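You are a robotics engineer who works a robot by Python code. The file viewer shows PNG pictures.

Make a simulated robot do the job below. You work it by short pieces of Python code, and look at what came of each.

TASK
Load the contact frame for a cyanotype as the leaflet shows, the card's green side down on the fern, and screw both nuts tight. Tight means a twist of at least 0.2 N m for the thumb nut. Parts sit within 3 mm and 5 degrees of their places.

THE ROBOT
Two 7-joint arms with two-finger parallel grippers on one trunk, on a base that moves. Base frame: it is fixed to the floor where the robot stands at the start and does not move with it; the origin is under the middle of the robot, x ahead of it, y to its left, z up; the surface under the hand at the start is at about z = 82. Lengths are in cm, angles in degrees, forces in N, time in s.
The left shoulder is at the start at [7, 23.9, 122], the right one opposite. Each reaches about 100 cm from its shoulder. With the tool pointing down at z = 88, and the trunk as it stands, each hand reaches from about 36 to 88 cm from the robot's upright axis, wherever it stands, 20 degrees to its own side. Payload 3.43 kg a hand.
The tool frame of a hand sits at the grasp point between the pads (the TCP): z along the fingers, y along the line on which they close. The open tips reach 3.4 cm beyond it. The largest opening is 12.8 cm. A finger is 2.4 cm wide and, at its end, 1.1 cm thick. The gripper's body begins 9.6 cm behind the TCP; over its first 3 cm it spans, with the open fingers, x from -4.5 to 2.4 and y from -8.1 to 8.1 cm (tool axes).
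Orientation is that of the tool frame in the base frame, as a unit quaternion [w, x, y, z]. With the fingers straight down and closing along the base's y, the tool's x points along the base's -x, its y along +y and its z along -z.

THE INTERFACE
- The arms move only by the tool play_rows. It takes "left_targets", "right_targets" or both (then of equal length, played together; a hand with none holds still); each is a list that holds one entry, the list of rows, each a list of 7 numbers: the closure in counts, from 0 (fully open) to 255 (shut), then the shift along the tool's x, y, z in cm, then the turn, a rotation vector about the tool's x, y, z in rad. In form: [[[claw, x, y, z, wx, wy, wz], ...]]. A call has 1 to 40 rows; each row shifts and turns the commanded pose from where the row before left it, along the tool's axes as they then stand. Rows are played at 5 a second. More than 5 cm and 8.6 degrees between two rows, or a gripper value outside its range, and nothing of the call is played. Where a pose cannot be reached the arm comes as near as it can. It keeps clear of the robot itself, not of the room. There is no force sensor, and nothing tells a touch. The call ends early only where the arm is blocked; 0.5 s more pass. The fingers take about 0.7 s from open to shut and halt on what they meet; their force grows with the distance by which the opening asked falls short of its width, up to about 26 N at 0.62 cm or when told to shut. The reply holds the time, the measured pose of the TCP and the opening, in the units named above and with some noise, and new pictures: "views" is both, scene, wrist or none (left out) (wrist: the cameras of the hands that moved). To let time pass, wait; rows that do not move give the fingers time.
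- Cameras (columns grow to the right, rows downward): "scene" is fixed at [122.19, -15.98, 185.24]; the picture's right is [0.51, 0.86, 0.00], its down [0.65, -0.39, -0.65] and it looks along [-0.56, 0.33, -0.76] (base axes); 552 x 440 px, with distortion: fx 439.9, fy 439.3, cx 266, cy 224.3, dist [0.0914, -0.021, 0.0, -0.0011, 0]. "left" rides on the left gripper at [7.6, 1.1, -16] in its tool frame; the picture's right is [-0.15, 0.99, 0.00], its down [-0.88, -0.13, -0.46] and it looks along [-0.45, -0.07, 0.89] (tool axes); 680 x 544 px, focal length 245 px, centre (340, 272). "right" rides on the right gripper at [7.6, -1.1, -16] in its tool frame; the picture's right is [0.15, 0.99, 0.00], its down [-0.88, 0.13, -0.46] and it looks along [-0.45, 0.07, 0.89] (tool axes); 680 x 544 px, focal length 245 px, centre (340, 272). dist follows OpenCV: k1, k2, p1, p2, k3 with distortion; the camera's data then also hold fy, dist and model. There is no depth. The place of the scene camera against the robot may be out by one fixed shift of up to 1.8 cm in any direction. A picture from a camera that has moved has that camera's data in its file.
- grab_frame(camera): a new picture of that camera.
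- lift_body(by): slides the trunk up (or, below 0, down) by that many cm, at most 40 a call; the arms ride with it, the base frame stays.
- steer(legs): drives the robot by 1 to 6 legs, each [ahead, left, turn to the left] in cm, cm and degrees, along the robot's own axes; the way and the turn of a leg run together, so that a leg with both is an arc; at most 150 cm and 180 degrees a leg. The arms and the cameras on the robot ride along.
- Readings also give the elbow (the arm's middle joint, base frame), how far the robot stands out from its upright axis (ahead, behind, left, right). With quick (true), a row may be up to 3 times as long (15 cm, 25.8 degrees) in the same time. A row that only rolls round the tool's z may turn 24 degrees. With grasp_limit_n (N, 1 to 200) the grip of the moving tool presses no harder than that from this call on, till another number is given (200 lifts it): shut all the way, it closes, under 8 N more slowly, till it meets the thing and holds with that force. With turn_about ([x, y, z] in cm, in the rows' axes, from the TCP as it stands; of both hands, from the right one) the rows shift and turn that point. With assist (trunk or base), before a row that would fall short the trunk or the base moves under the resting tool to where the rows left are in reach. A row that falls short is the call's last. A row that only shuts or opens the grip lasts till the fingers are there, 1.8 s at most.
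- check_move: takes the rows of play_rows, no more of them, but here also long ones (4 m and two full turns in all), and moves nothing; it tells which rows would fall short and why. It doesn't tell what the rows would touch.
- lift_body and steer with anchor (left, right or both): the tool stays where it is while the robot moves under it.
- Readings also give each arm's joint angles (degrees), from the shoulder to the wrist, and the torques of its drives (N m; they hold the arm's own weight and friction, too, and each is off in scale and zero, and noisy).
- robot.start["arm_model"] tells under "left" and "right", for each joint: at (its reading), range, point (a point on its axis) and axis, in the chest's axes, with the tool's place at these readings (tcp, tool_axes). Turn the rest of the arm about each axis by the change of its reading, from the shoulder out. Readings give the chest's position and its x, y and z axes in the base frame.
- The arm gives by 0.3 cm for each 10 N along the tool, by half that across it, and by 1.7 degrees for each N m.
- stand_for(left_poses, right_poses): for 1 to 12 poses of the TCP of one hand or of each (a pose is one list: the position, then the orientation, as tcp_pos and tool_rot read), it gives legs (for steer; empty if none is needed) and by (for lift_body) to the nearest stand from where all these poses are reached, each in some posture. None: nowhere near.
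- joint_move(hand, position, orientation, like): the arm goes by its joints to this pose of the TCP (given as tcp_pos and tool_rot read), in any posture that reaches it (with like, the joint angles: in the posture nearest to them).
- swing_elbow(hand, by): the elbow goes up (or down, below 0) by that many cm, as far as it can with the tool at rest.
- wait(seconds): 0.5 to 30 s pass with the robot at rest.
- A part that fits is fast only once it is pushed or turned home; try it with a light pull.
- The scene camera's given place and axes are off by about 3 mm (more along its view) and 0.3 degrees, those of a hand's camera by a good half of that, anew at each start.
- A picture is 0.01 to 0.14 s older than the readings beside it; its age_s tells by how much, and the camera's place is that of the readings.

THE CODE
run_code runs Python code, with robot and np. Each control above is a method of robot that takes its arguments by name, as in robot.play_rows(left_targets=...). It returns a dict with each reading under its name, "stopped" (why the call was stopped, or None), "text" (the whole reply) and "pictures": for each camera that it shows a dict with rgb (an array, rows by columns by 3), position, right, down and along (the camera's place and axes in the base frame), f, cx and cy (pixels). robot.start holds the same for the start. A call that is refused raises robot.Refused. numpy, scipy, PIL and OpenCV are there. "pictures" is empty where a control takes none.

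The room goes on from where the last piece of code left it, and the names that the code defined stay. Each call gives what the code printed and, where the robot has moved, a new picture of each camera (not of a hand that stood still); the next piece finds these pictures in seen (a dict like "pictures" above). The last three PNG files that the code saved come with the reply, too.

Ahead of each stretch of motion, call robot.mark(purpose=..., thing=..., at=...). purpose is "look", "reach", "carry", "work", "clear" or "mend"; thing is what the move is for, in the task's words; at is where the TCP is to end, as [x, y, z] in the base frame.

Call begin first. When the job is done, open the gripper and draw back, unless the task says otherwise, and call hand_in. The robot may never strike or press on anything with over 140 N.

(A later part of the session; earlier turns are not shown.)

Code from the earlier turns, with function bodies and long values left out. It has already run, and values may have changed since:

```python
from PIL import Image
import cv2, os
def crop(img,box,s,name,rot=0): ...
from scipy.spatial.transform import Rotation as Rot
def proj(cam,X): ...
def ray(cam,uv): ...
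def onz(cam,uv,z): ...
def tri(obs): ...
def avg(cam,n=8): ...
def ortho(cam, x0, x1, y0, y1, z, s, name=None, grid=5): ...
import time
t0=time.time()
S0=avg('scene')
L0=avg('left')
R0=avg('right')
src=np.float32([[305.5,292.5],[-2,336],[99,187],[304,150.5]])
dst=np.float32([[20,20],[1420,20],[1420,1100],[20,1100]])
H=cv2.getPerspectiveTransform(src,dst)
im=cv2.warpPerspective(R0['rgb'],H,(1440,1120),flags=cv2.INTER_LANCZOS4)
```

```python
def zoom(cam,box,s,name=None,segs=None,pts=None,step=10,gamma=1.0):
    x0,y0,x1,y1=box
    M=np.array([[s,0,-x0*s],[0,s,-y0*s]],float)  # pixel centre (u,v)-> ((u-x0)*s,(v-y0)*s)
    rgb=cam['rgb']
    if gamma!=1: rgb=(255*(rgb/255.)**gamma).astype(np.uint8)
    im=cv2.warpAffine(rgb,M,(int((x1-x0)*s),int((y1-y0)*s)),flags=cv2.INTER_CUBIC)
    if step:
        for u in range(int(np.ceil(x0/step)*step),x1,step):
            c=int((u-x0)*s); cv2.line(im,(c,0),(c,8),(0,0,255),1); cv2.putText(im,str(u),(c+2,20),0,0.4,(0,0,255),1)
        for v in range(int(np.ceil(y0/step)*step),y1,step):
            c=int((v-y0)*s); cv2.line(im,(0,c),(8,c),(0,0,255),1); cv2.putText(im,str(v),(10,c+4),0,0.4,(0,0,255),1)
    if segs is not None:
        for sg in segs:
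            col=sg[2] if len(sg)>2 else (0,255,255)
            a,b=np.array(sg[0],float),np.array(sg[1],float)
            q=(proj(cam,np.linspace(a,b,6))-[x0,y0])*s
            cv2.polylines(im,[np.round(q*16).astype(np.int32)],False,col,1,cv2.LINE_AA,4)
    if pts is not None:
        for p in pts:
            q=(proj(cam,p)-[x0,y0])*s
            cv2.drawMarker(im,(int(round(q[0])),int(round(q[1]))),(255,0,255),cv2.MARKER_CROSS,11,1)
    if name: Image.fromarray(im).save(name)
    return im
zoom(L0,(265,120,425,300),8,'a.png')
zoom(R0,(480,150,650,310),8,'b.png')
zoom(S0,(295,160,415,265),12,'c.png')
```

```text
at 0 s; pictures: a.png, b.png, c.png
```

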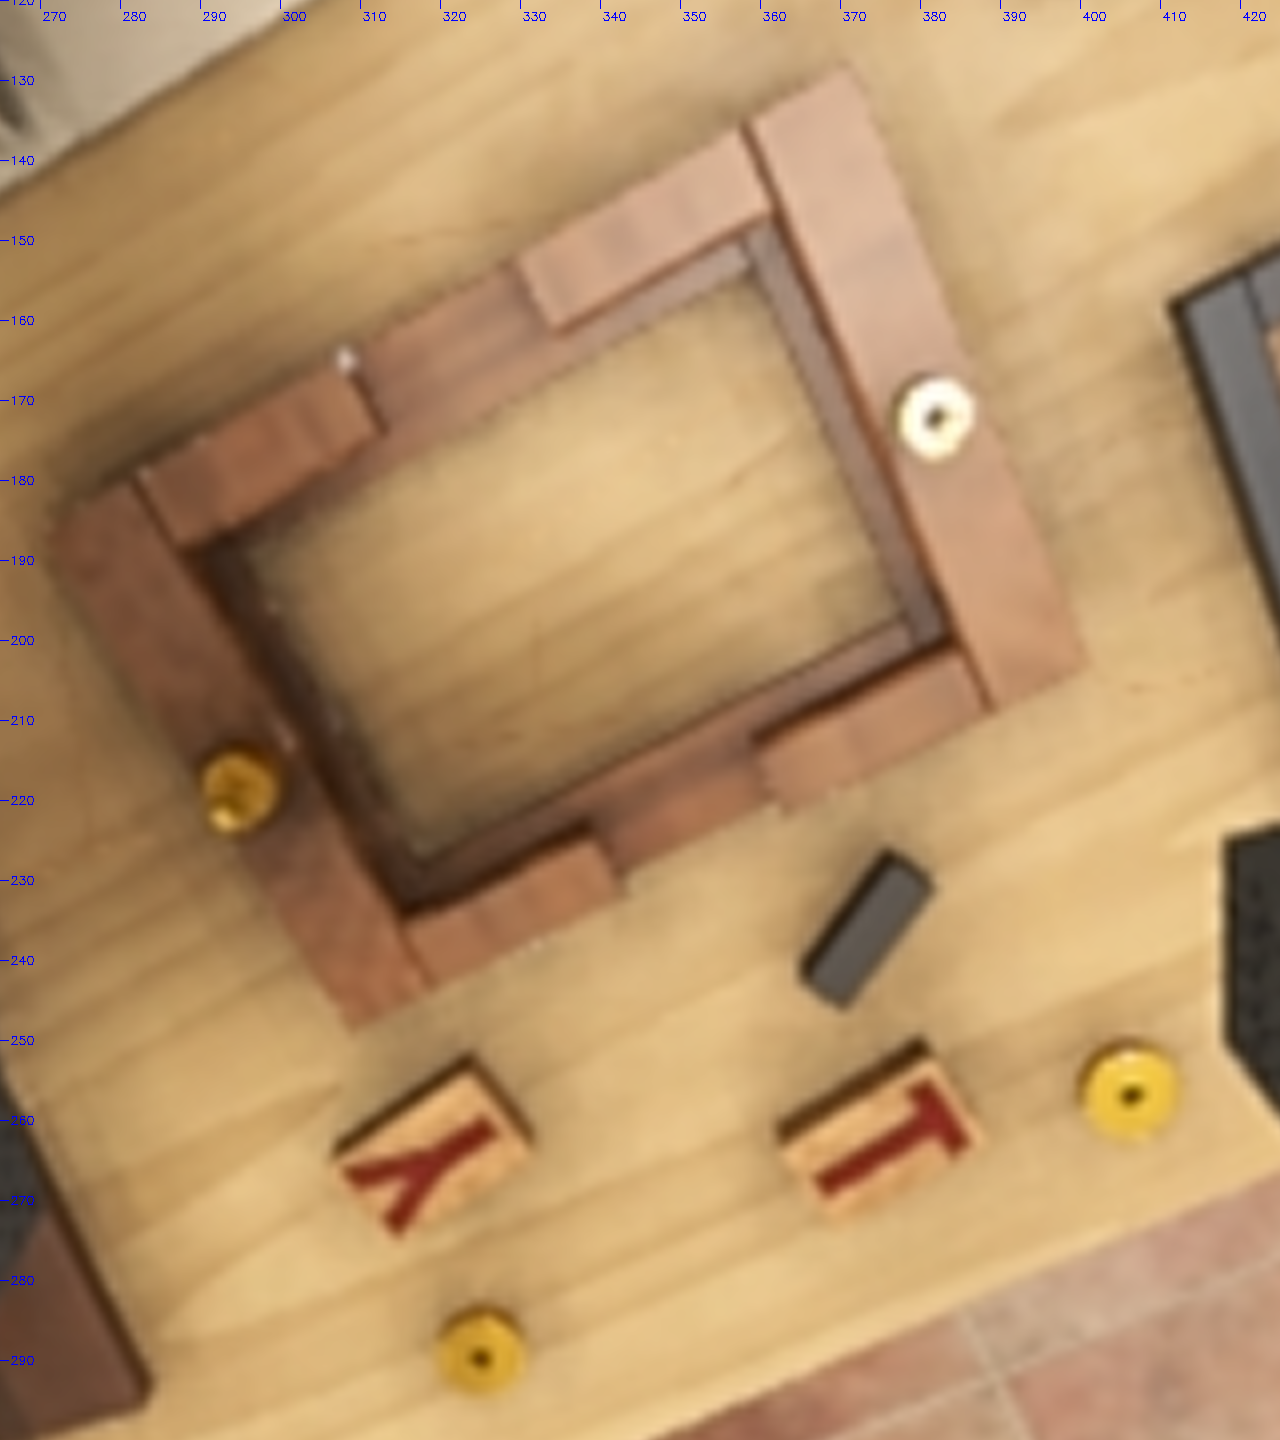

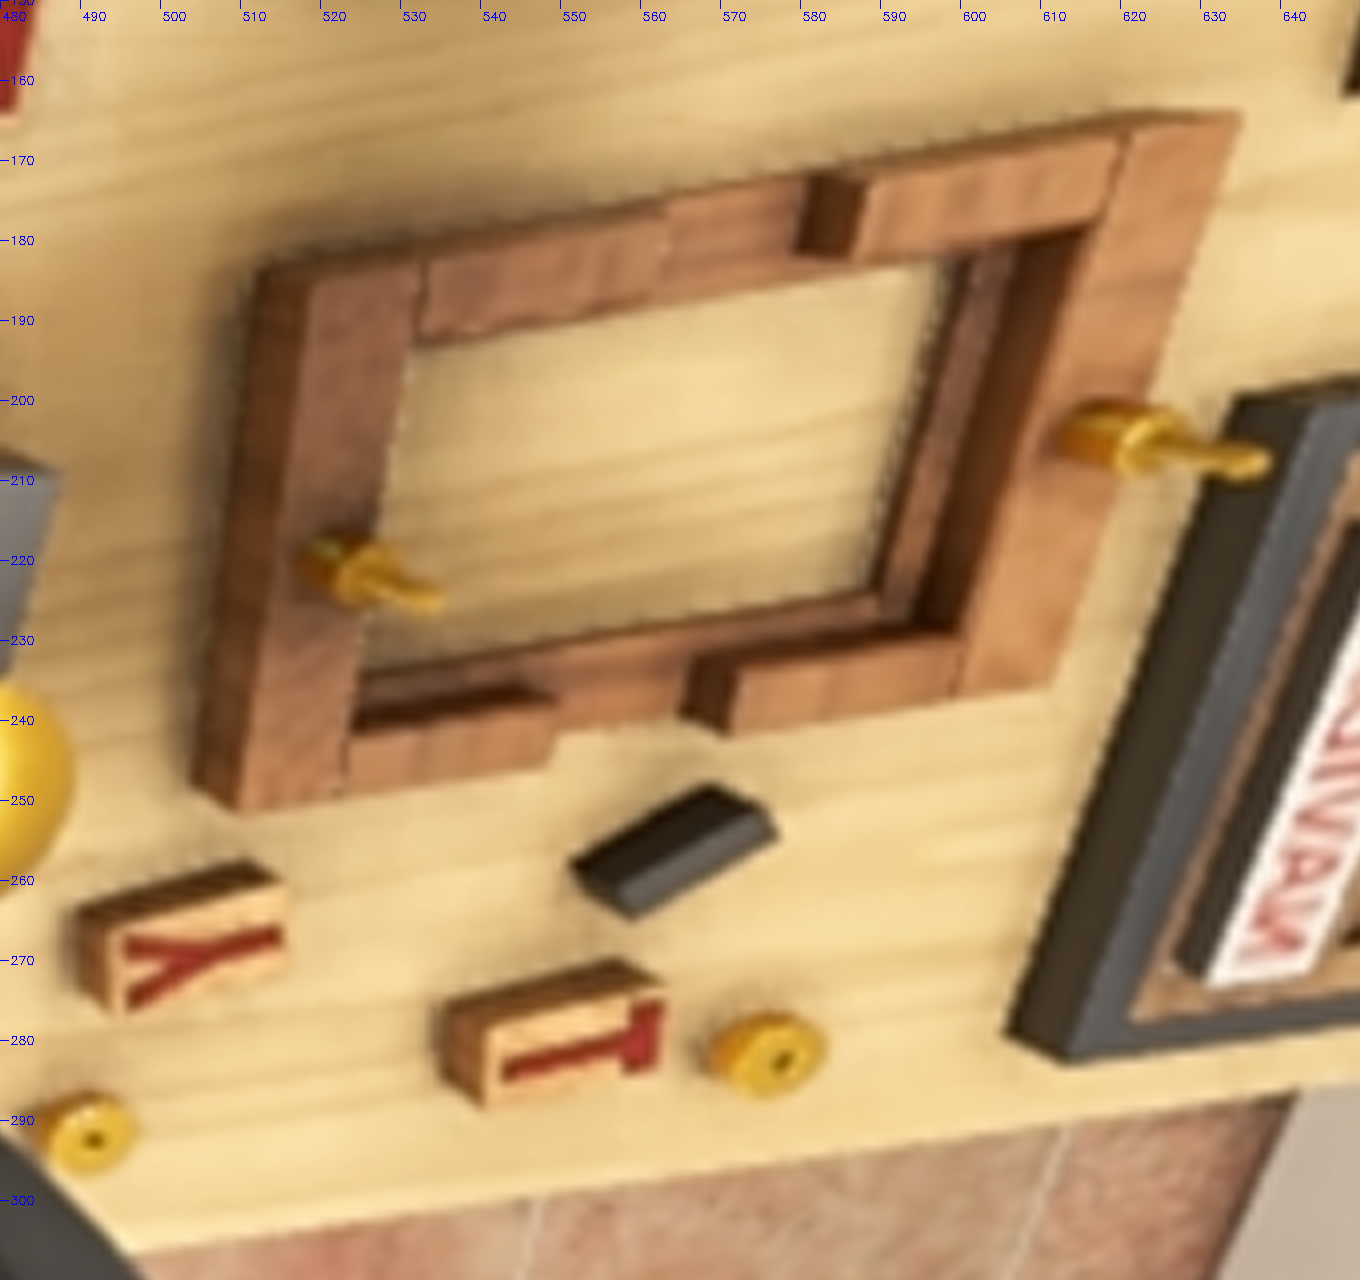

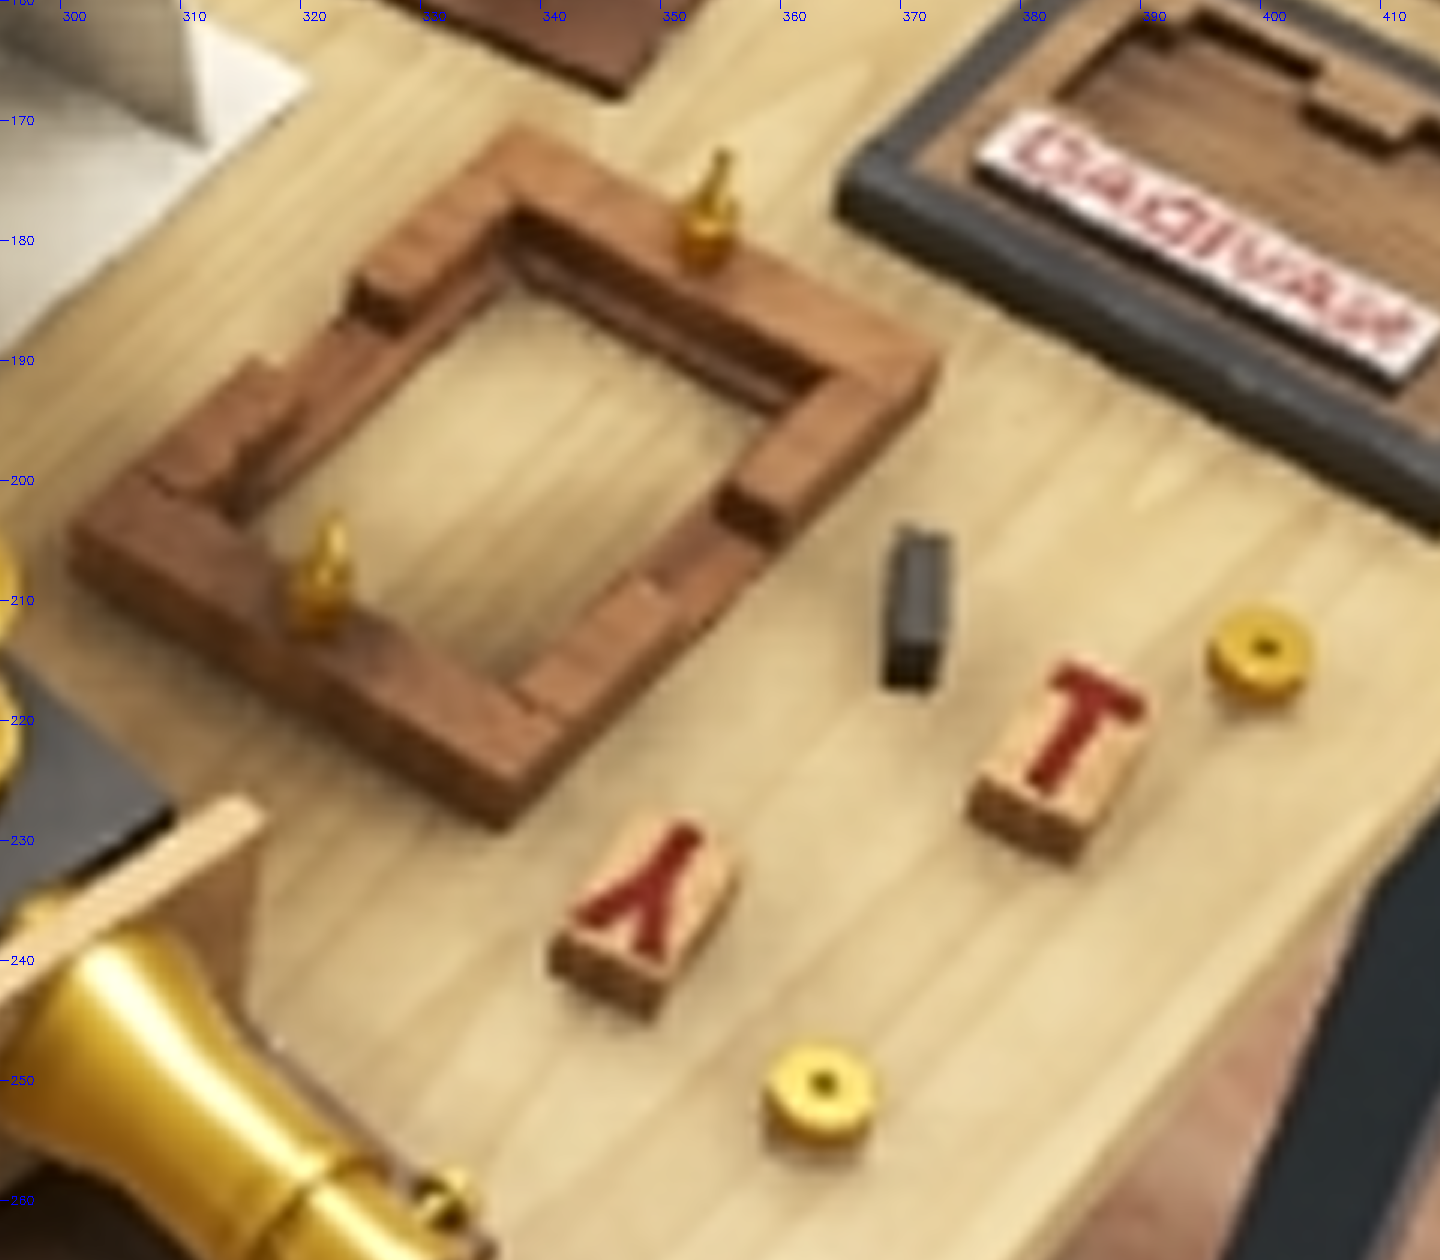

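```python
def Z(box,s): return lambda x,y: np.array([box[0]+x/s,box[1]+y/s])
zl=Z((265,120),8); zr=Z((480,150),8); zs=Z((295,160),12)
obs0={'nutA':(zl(1131,1095),zr(782,1061),zs(1265,648)),
'nutB':(zl(481,1357),zr(94,1140),zs(824,1083)),
'NL':(zl(848,62),zr(1243,115),zs(517,122)),
'FL':(zl(1090,665),zr(1053,688),zs(942,352)),
'FR':(zl(355,1032),zr(243,815),zs(505,785)),
'NR':(zl(45,522),zr(312,280),zs(68,530)),
'studL':(zl(937,416),zr(1262,463),zs(724,155)),
'studR':(zl(225,818),zr(433,600),zs(336,517))}
for k,(a,b,c) in obs0.items():
    X,e=tri([(L0,a),(R0,b)]); print(k,X.round(2),e,(proj(S0,X)-c).round(1))
zoom(R0,(260,240,390,340),10,'a.png')
zoom(L0,(70,270,210,390),10,'b.png')
zoom(S0,(180,270,320,400),9,'c.png')
```

```text
nutA [64.01 66.28 83.39] [array([-0.2, -0.9]), array([-0.1,  0.8])] [-2.  -1.3]
nutB [69.61 47.61 83.25] [array([-0.2, -1. ]), array([-0. ,  0.9])] [-1.7 -0.5]
NL [39.09 60.74 84.58] [array([-0.2, -1.3]), array([-0.7,  1.1])] [-2.2 -0.8]
FL [52.2  65.31 84.58] [array([-0.2, -1. ]), array([-0.3,  0.8])] [-1.6 -1.3]
FR [58.75 46.25 84.44] [array([-0.3, -1.3]), array([-0.2,  1.2])] [-1. -1.]
NR [45.54 41.67 84.24] [array([-0.3, -1. ]), array([-0.4,  1. ])] [-1.6 -1. ]
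studL [45.87 61.5  88.75] [array([-0.1, -0.5]), array([-0.2,  0.4])] [-3.2 -1.8]
studR [51.83 45.1  88.23] [array([-0.4, -1.5]), array([-0.4,  1.4])] [-2.2 -0.2]
at 0 s; pictures: a.png, b.png, c.png
```

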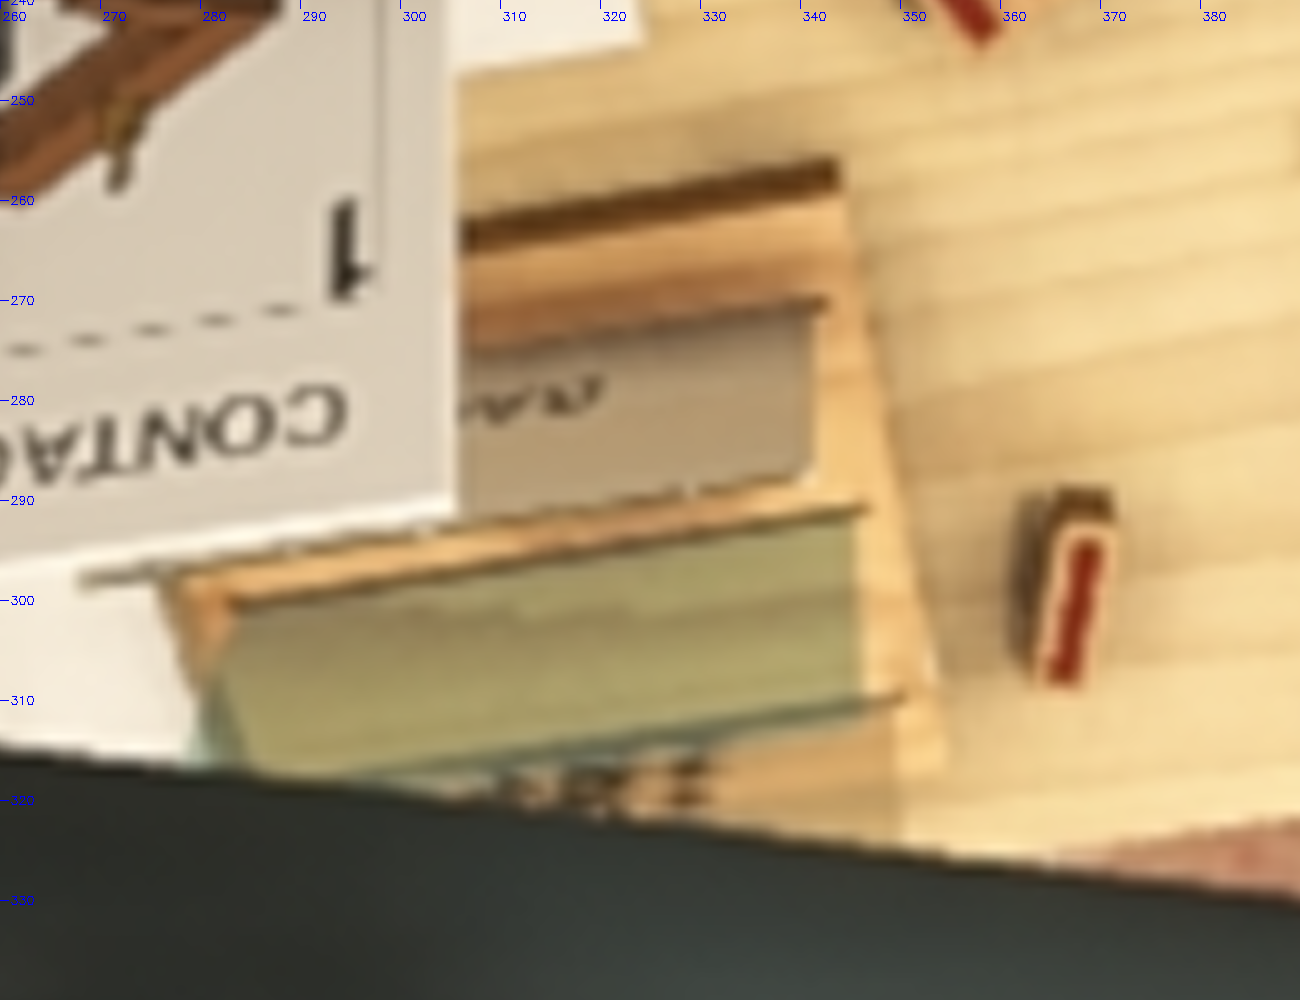

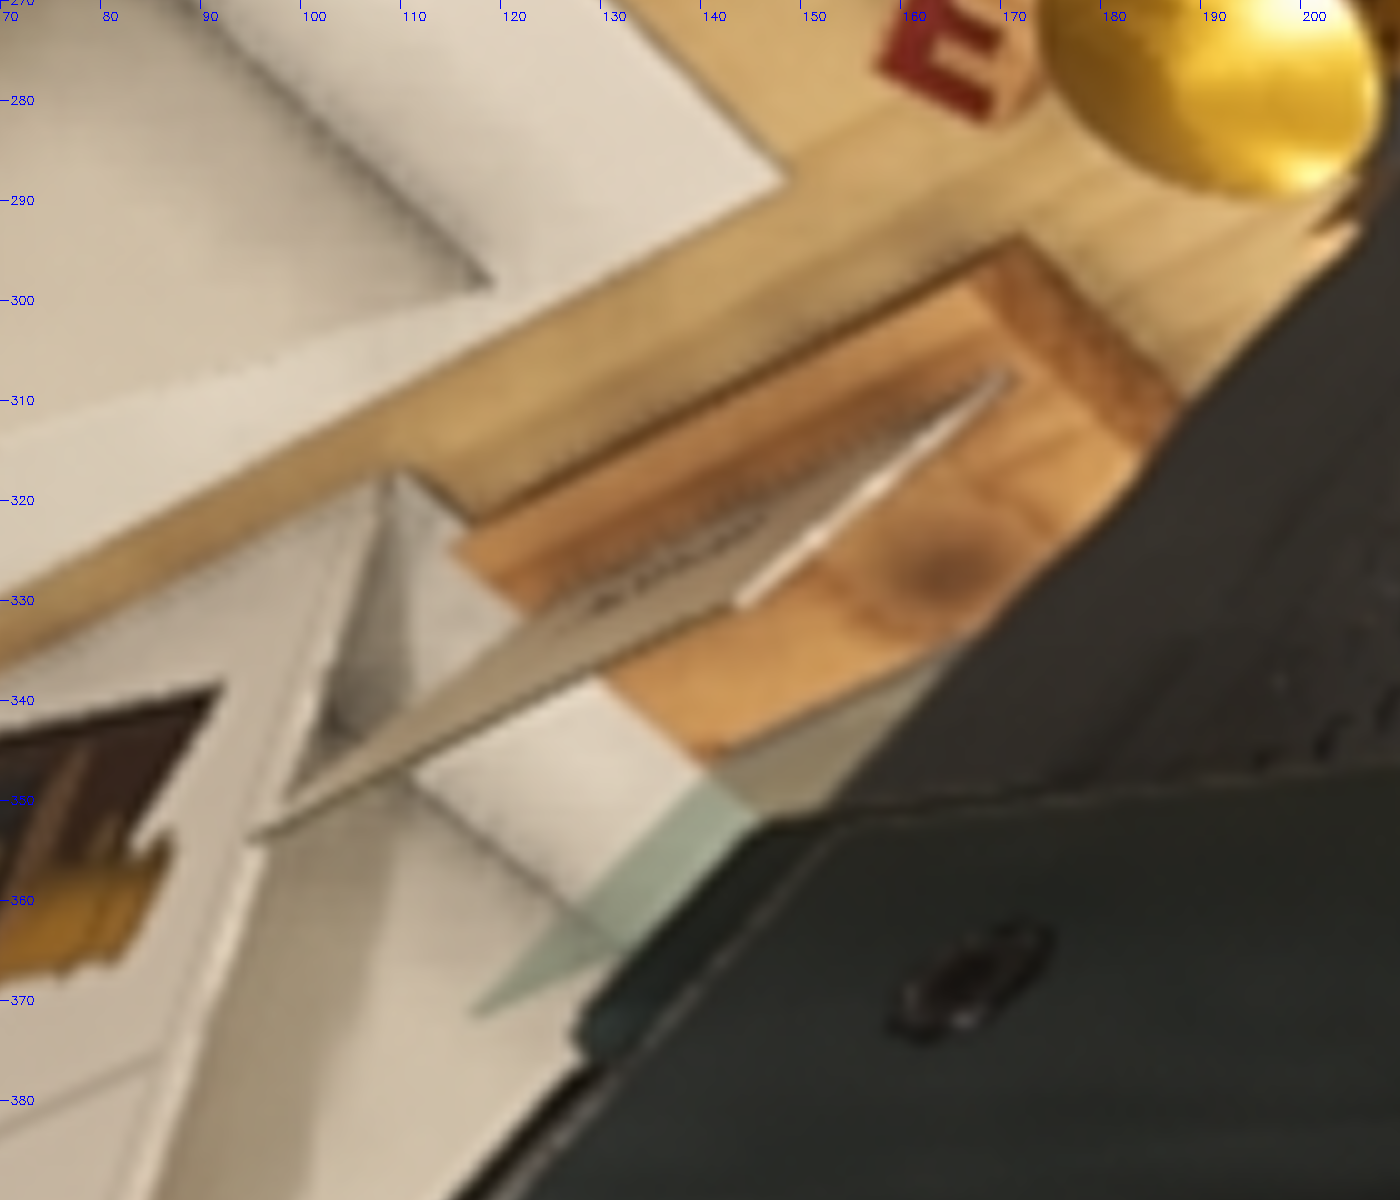

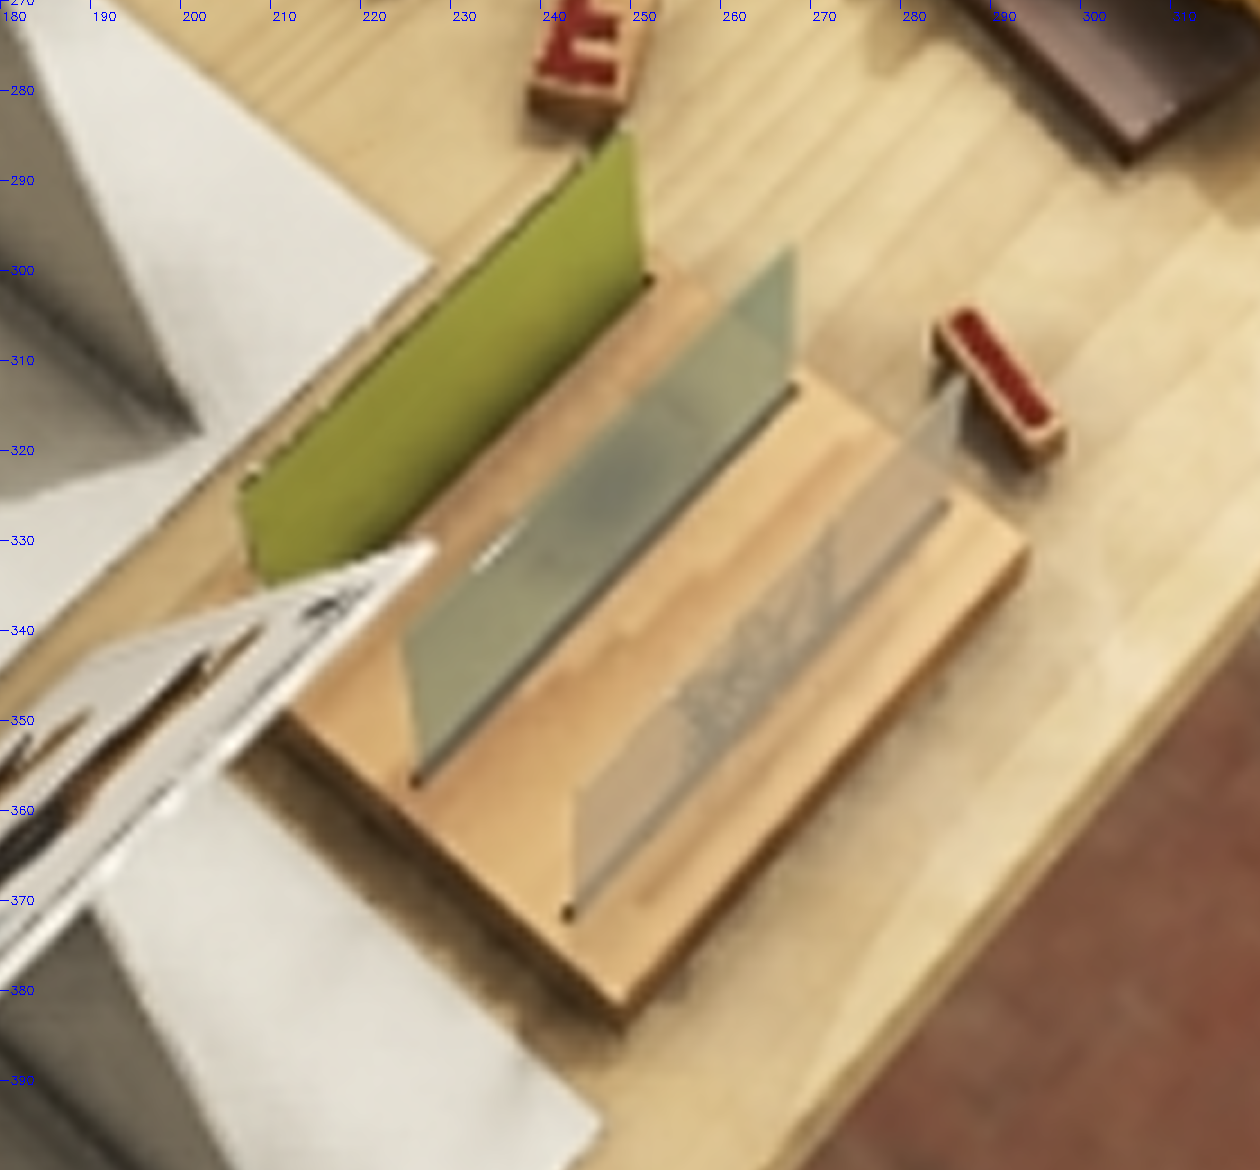

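```python
from scipy.optimize import least_squares
r2=Z((260,240),10); l2=Z((70,270),10); s2=Z((180,270),9)
obs={k:{'L':a,'R':b,'S':c} for k,(a,b,c) in obs0.items()}
obs.update({
'rackNLb':{'R':r2(838,157),'L':l2(1020,233)},
'rackNLt':{'R':r2(843,190),'L':l2(968,290)},
'rackFLt':{'R':r2(947,765),'S':s2(1030,545)},
'cardSlotL':{'R':r2(828,303),'L':l2(1012,372),'S':s2(652,281)},
'glassSlotL':{'R':r2(868,509),'S':s2(797,388)},
'glassSlotR':{'R':r2(228,603),'S':s2(416,784),'L':l2(700,762)},
'fernSlotL':{'R':r2(905,698),'S':s2(948,505)},
'cardTL':{'R':r2(808,470),'L':l2(738,603),'S':s2(632,128)},
'cardTR':{'R':r2(78,580),'L':l2(245,840),'S':s2(238,490)},
'glassTR':{'L':l2(470,1018),'S':s2(402,645)},
'leafBase':{'R':r2(648,42),'L':l2(790,180),'S':s2(436,260)},
})
def adj(cam,p):
    o=dict(cam); Rm=Rot.from_rotvec(p[3:6]).as_matrix()
    o['position']=cam['position']+p[:3]
    for k in ['right','down','along']: o[k]=Rm@cam[k]
    return o
def half(cam):
    o=dict(cam); o['cx']=cam['cx']-0.5; o['cy']=cam['cy']-0.5; return o
cams={'L':half(L0),'R':half(R0),'S':half(S0)}
keys=list(obs)
X0=np.array([tri([(cams[c],uv) for c,uv in obs[k].items()])[0] for k in keys])
def res(p):
    cs={c:adj(cams[c],p[6*i:6*i+6]) for i,c in enumerate('LRS')}
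    X=p[18:].reshape(-1,3); r=[]
    for k,x in zip(keys,X):
        for c,uv in obs[k].items(): r+=list((proj(cs[c],x)-uv)/0.4)
    sig=np.array([.17]*3+[.003]*3+[.17]*3+[.003]*3+[1.]*3+[.005]*3)
    return np.r_[r,p[:18]/sig]
so=least_squares(res,np.r_[np.zeros(18),X0.ravel()],loss='soft_l1')
print(so.x[:18].reshape(3,6).round(4), np.sqrt(np.mean(so.fun**2)))
PT=dict(zip(keys,so.x[18:].reshape(-1,3)))
for k in keys: print(k,PT[k].round(2))
C0={c:adj(cams[c],so.x[6*i:6*i+6]) for i,c in enumerate('LRS')}
zt=PT['cardTL'][2]
for n,uv in [('glassTL',s2(796,243)),('glassTR',s2(402,645)),('fernTL',s2(965,378)),('fernTR',s2(574,795))]: print(n,onz(C0['S'],uv,zt).round(2))
for n,uv in [('fernSlotR',s2(568,914)),('rackFR',s2(622,1003))]: print(n,onz(C0['S'],uv,PT['glassSlotL'][2]).round(2))
zoom(S0,(0,230,260,440),5,'a.png')
zoom(L0,(0,130,200,520),4,'b.png')
```

```text
[[-8.820e-02 -6.000e-03 -6.230e-02  9.000e-04  3.200e-03 -4.700e-03]
 [ 1.018e-01  2.310e-02  5.600e-02 -1.600e-03 -2.400e-03  1.000e-03]
 [-3.281e-01 -7.171e-01  1.855e-01  4.000e-03 -1.000e-04  2.900e-03]] 0.6820459201396417
nutA [64.1  66.34 83.39]
nutB [69.6  47.63 83.37]
NL [39.14 60.88 84.52]
FL [52.27 65.38 84.55]
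FR [58.77 46.28 84.45]
NR [45.56 41.75 84.16]
studL [45.97 61.66 88.62]
studR [51.86 45.19 88.26]
rackNLb [65.96 11.17 81.96]
rackNLt [65.98 11.25 84.09]
rackFLt [80.99 16.25 84.04]
cardSlotL [68.47 11.27 84.25]
glassSlotL [73.69 13.06 84.37]
glassSlotR [78.53 -1.69 84.43]
fernSlotL [78.94 14.83 84.32]
cardTL [68.21 10.78 92.42]
cardTR [72.77 -3.19 92.41]
glassTR [78.64 -1.48 92.34]
leafBase [63.67  6.61 82.19]
glassTL [73.74 12.9  92.42]
glassTR [78.66 -1.5  92.42]
fernTL [79.51 14.65 92.42]
fernTR [84.26  0.35 92.42]
fernSlotR [83.72  0.17 84.37]
rackFR [86.43  0.26 84.37]
at 0 s; pictures: a.png, b.png
```

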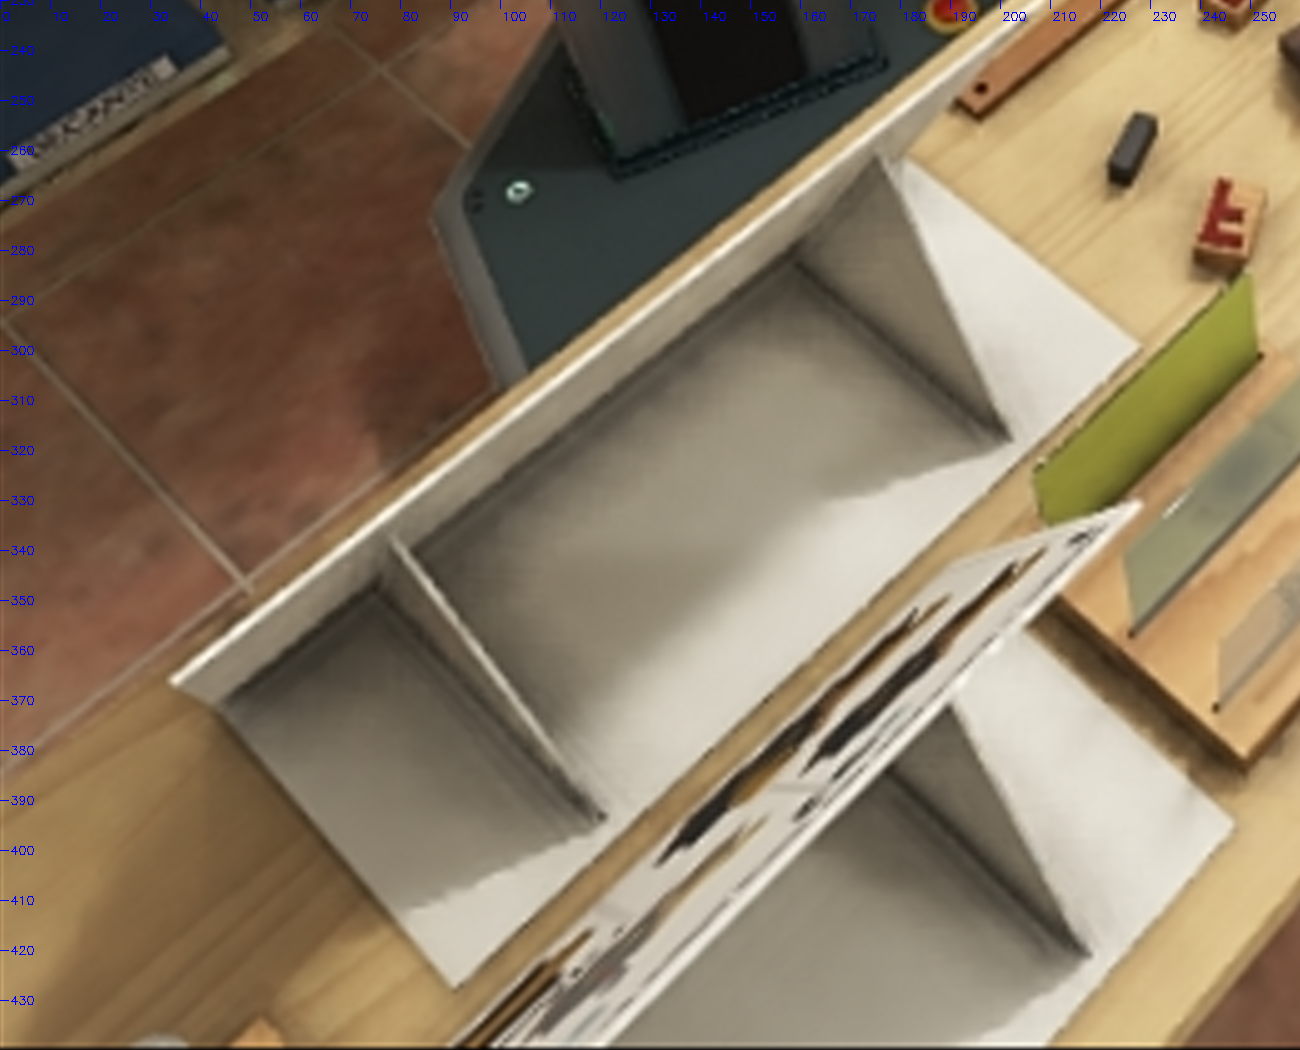

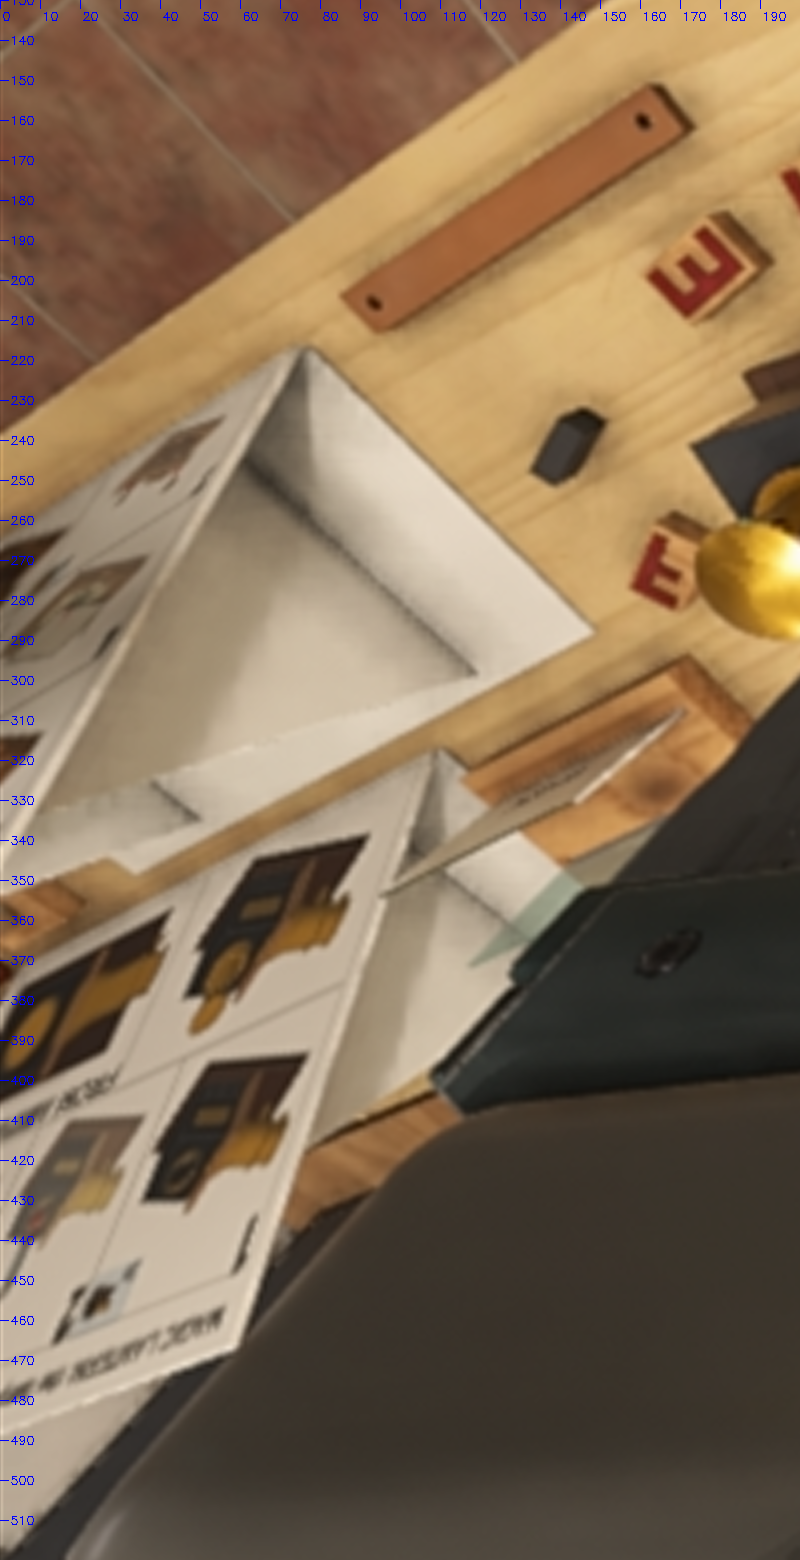

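```python
S=C0['S'];L=C0['L'];R=C0['R']
def T(*o): 
    X,e=tri(list(o)); return X.round(2),e
print('leaf2 TL',T((S,s2(436,543)),(L,np.array([59.5,467]))))
print('leaf2 BL',onz(L,np.array([108.5,317]),82.2).round(2))
print('leaf1 BL',onz(L,np.array([75.5,217]),82.2).round(2))
zoom(S0,(150,160,340,300),7,'a.png')
zoom(R0,(310,100,500,320),6,'b.png')
zoom(L0,(150,10,360,320),5,'c.png')
```

```text
leaf2 TL (array([ 84.41,  -2.35, 108.22]), [array([0.5, 0.2]), array([-0.8, -0.1])])
leaf2 BL [70.   -7.44 82.2 ]
leaf1 BL [45.72  0.3  82.2 ]
at 0 s; pictures: a.png, b.png, c.png
```

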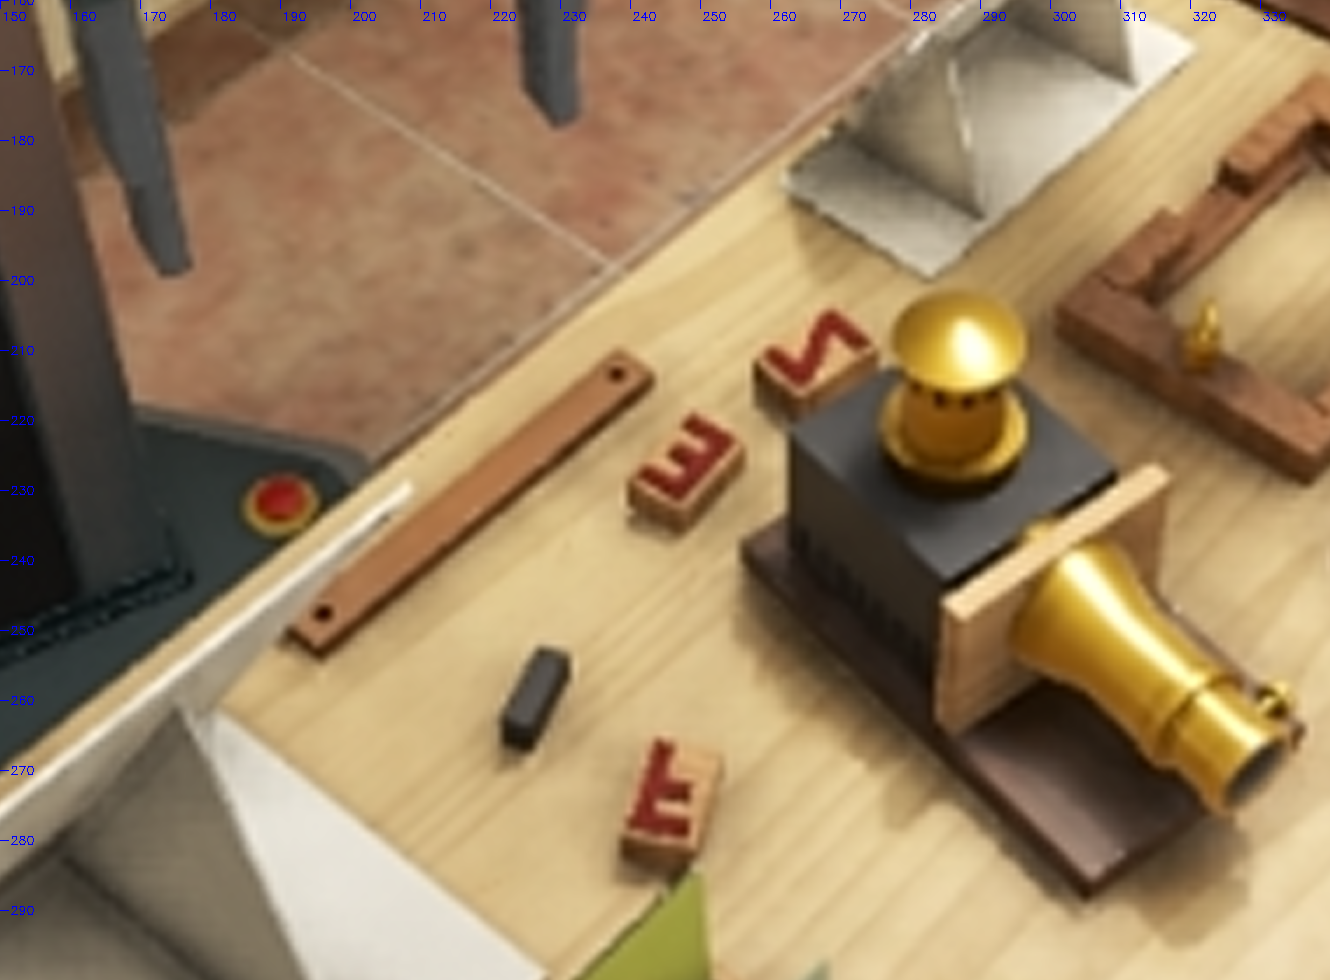

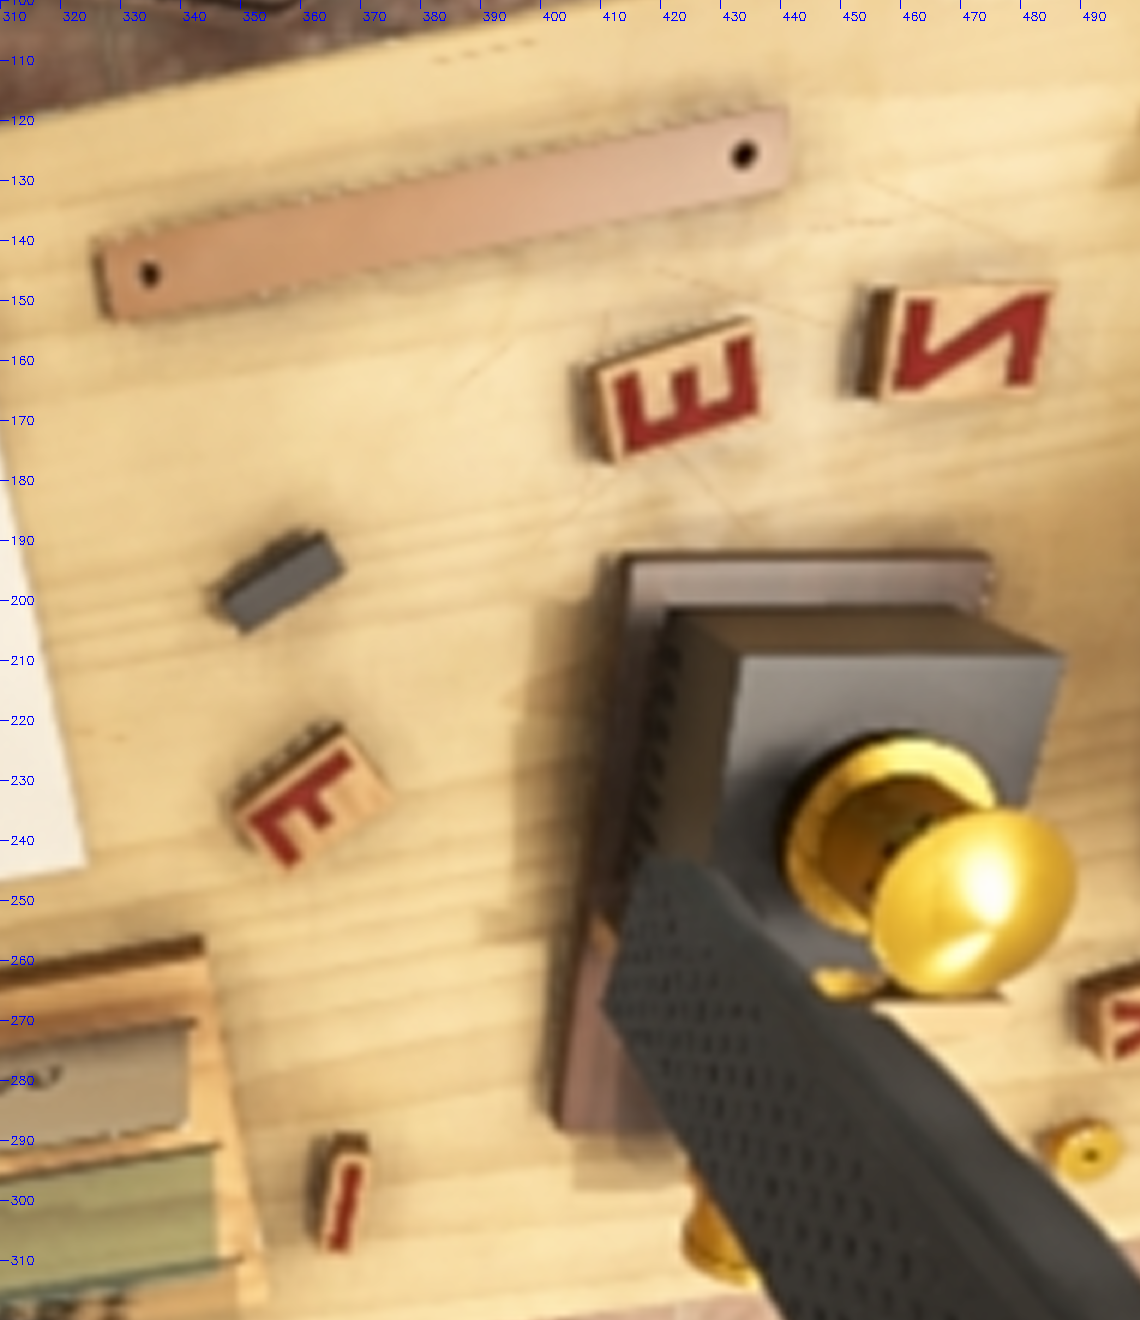

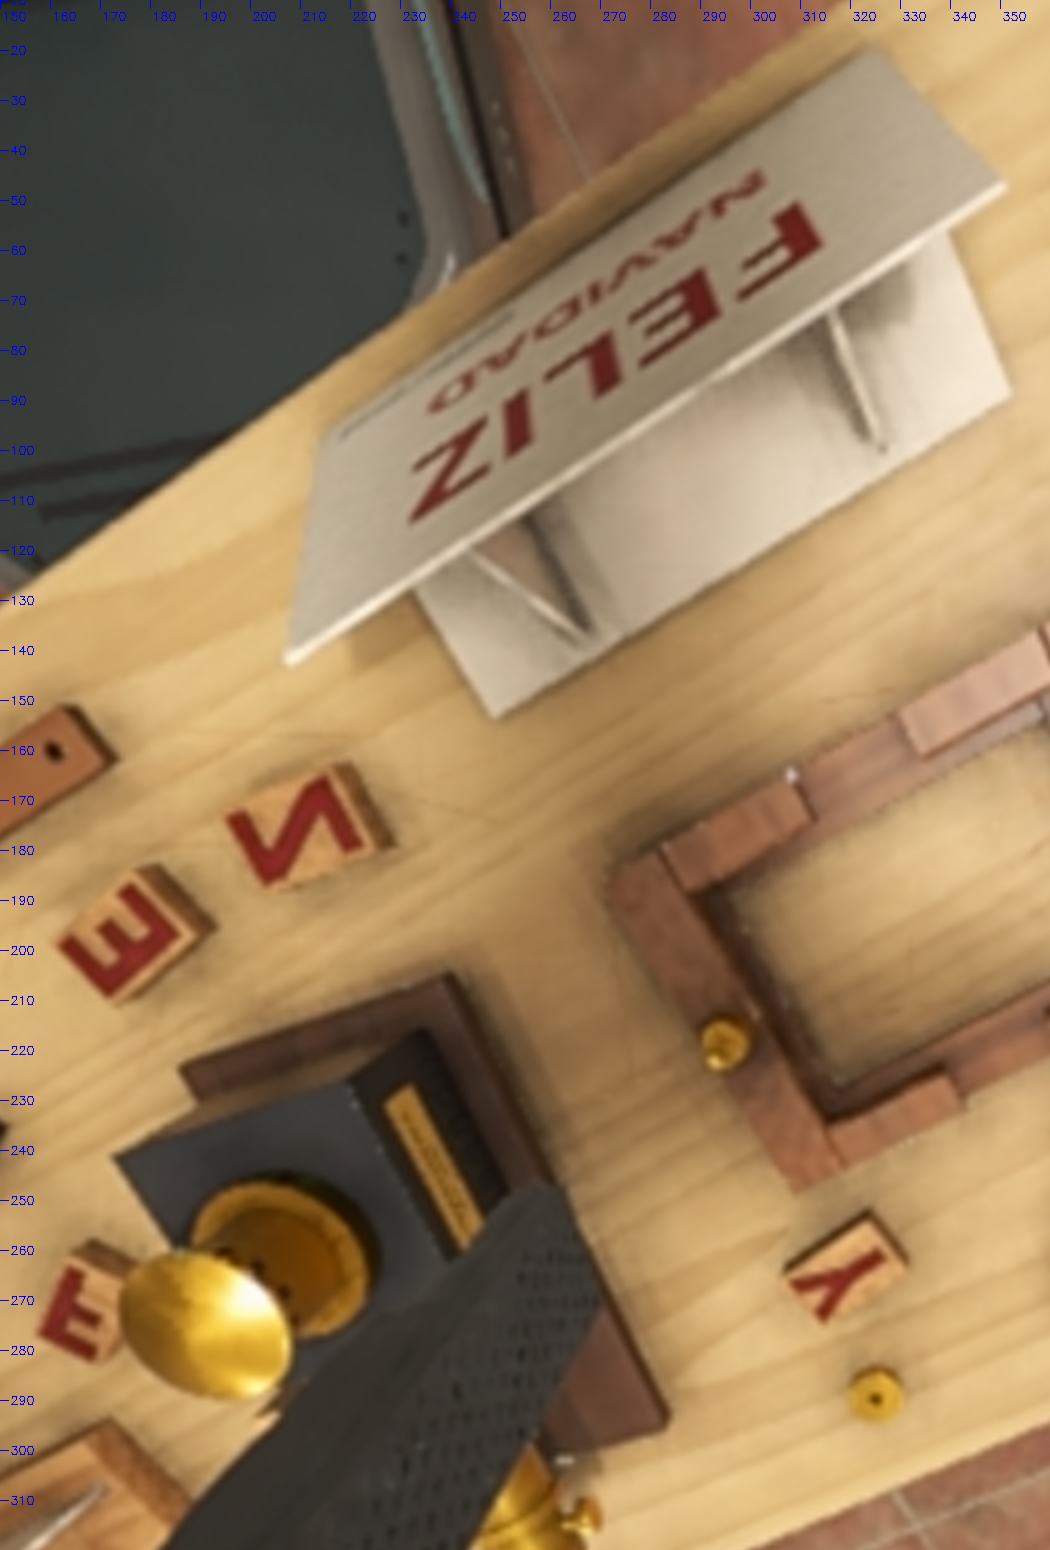

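```python
s3=Z((150,160),7); r3=Z((310,100),6); l3=Z((150,10),5); l4=Z((0,130),4)
print('leaf1 TL',T((S,s3(412,487)),(R,r2(458,512))))
print('lantern cap',T((S,s3(958,340)),(R,r3(972,902)),(L,l3(205,1325))))
print('bar holeL',T((S,s3(617,374)),(R,r3(743,154)),(L,l3(54,751))))
print('bar holeR',T((S,s3(323,613)),(R,r3(150,274)),(L,l4(374,302))))
print('feliz TR',T((L,l3(288,662)),(R,np.array([519.5,88]))))
s4=Z((290,105),8)
print('knob1',T((S,s4(402,385)-0.44),(L,np.array([406.3,69]))))
for n,uv in [('b2',(573,110)),('b2',(710,172)),('b2',(597,275)),('b2',(465,213)),('b1',(342,325)),('b1',(540,408)),('b1',(458,502)),('b1',(258,415))]: print(n,onz(S,s4(*uv)-0.44,82.7).round(2))
# arm model
AM=robot.start['arm_model']
def qR(q): return Rot.from_quat([q[1],q[2],q[3],q[0]]).as_matrix()
def Rq(Rm): 
    q=Rot.from_matrix(Rm).as_quat(); return [float(q[3]),float(q[0]),float(q[1]),float(q[2])]
def fk(h,q,chest=None):
    m=AM[h]; Rm=np.eye(3); t=np.zeros(3); pts=[]
    for i in range(7):
        a=np.array(m['axis'][i]); a=a/np.linalg.norm(a); p=np.array(m['point'][i])
        pts.append(Rm@p+t)
        Ri=Rot.from_rotvec(a*np.radians(q[i]-m['at'][i])).as_matrix()
        t=t+Rm@(p-Ri@p); Rm=Rm@Ri
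    P=Rm@np.array(m['tcp'])+t; Rt=Rm@np.array(m['tool_axes']).T
    cp,ca=chest if chest is not None else (np.array(robot.start['chest position']),np.array(robot.start['chest axes']).T)
    return cp+ca@P, ca@Rt, np.array([cp+ca@x for x in pts])
for h in ['left','right']:
    P_,R_,pts=fk(h,robot.start[h+'_joint angles']); print(P_.round(2),R_.round(3),pts.round(1))
crop(S0['rgb'],(0,0,280,220),5,'a.png')
crop(S0['rgb'],(260,0,460,150),6,'b.png')
```

```text
leaf1 TL (array([ 59.9 ,   5.22, 108.4 ]), [array([ 0.1, -0. ]), array([-0.2, -0.1])])
lantern cap (array([55.37, 29.61, 97.76]), [array([0. , 0.2]), array([ 0.5, -0.1]), array([-0.3, -0. ])])
bar holeL (array([38.45, 23.02, 83.22]), [array([0. , 0.4]), array([ 0.7, -0.2]), array([-0.6, -0.1])])
bar holeR (array([44.08,  6.18, 83.2 ]), [array([0.2, 0.3]), array([ 0.3, -0.4]), array([-0.6,  0. ])])
feliz TR (array([34.75, 33.52, 86.58]), [array([-10. , -17.6]), array([-6.9, 20.4])])
knob1 (array([32.25, 66.82, 84.66]), [array([ 0.1, -0. ]), array([-0.3, -0.2])])
b2 [18.38 87.52 82.7 ]
b2 [25.5  89.99 82.7 ]
b2 [28.82 80.66 82.7 ]
b2 [22.08 78.27 82.7 ]
b1 [25.75 68.55 82.7 ]
b1 [34.84 72.68 82.7 ]
b1 [37.93 65.83 82.7 ]
b1 [28.88 61.72 82.7 ]
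[ 48.51  53.93 115.96] [[-1.     0.     0.003]
 [ 0.     1.     0.001]
 [-0.003  0.001 -1.   ]] [[  7.   16.4 122. ]
 [  7.   24.  121.9]
 [  8.6  35.5 127.5]
 [ 15.6  61.8 140.4]
 [ 26.8  61.2 141.1]
 [ 48.4  53.9 139.6]
 [ 48.4  53.9 134.1]]
[ 51.18   7.8  117.53] [[-1.    -0.001  0.003]
 [-0.001  1.     0.002]
 [-0.003  0.002 -1.   ]] [[  7.  -16.3 121.9]
 [  7.  -23.9 121.9]
 [ 19.5 -25.1 124.8]
 [ 48.7 -24.8 132.2]
 [ 51.7 -14.4 135.6]
 [ 51.1   7.8 141.1]
 [ 51.1   7.8 135.6]]
at 0 s; pictures: a.png, b.png
```

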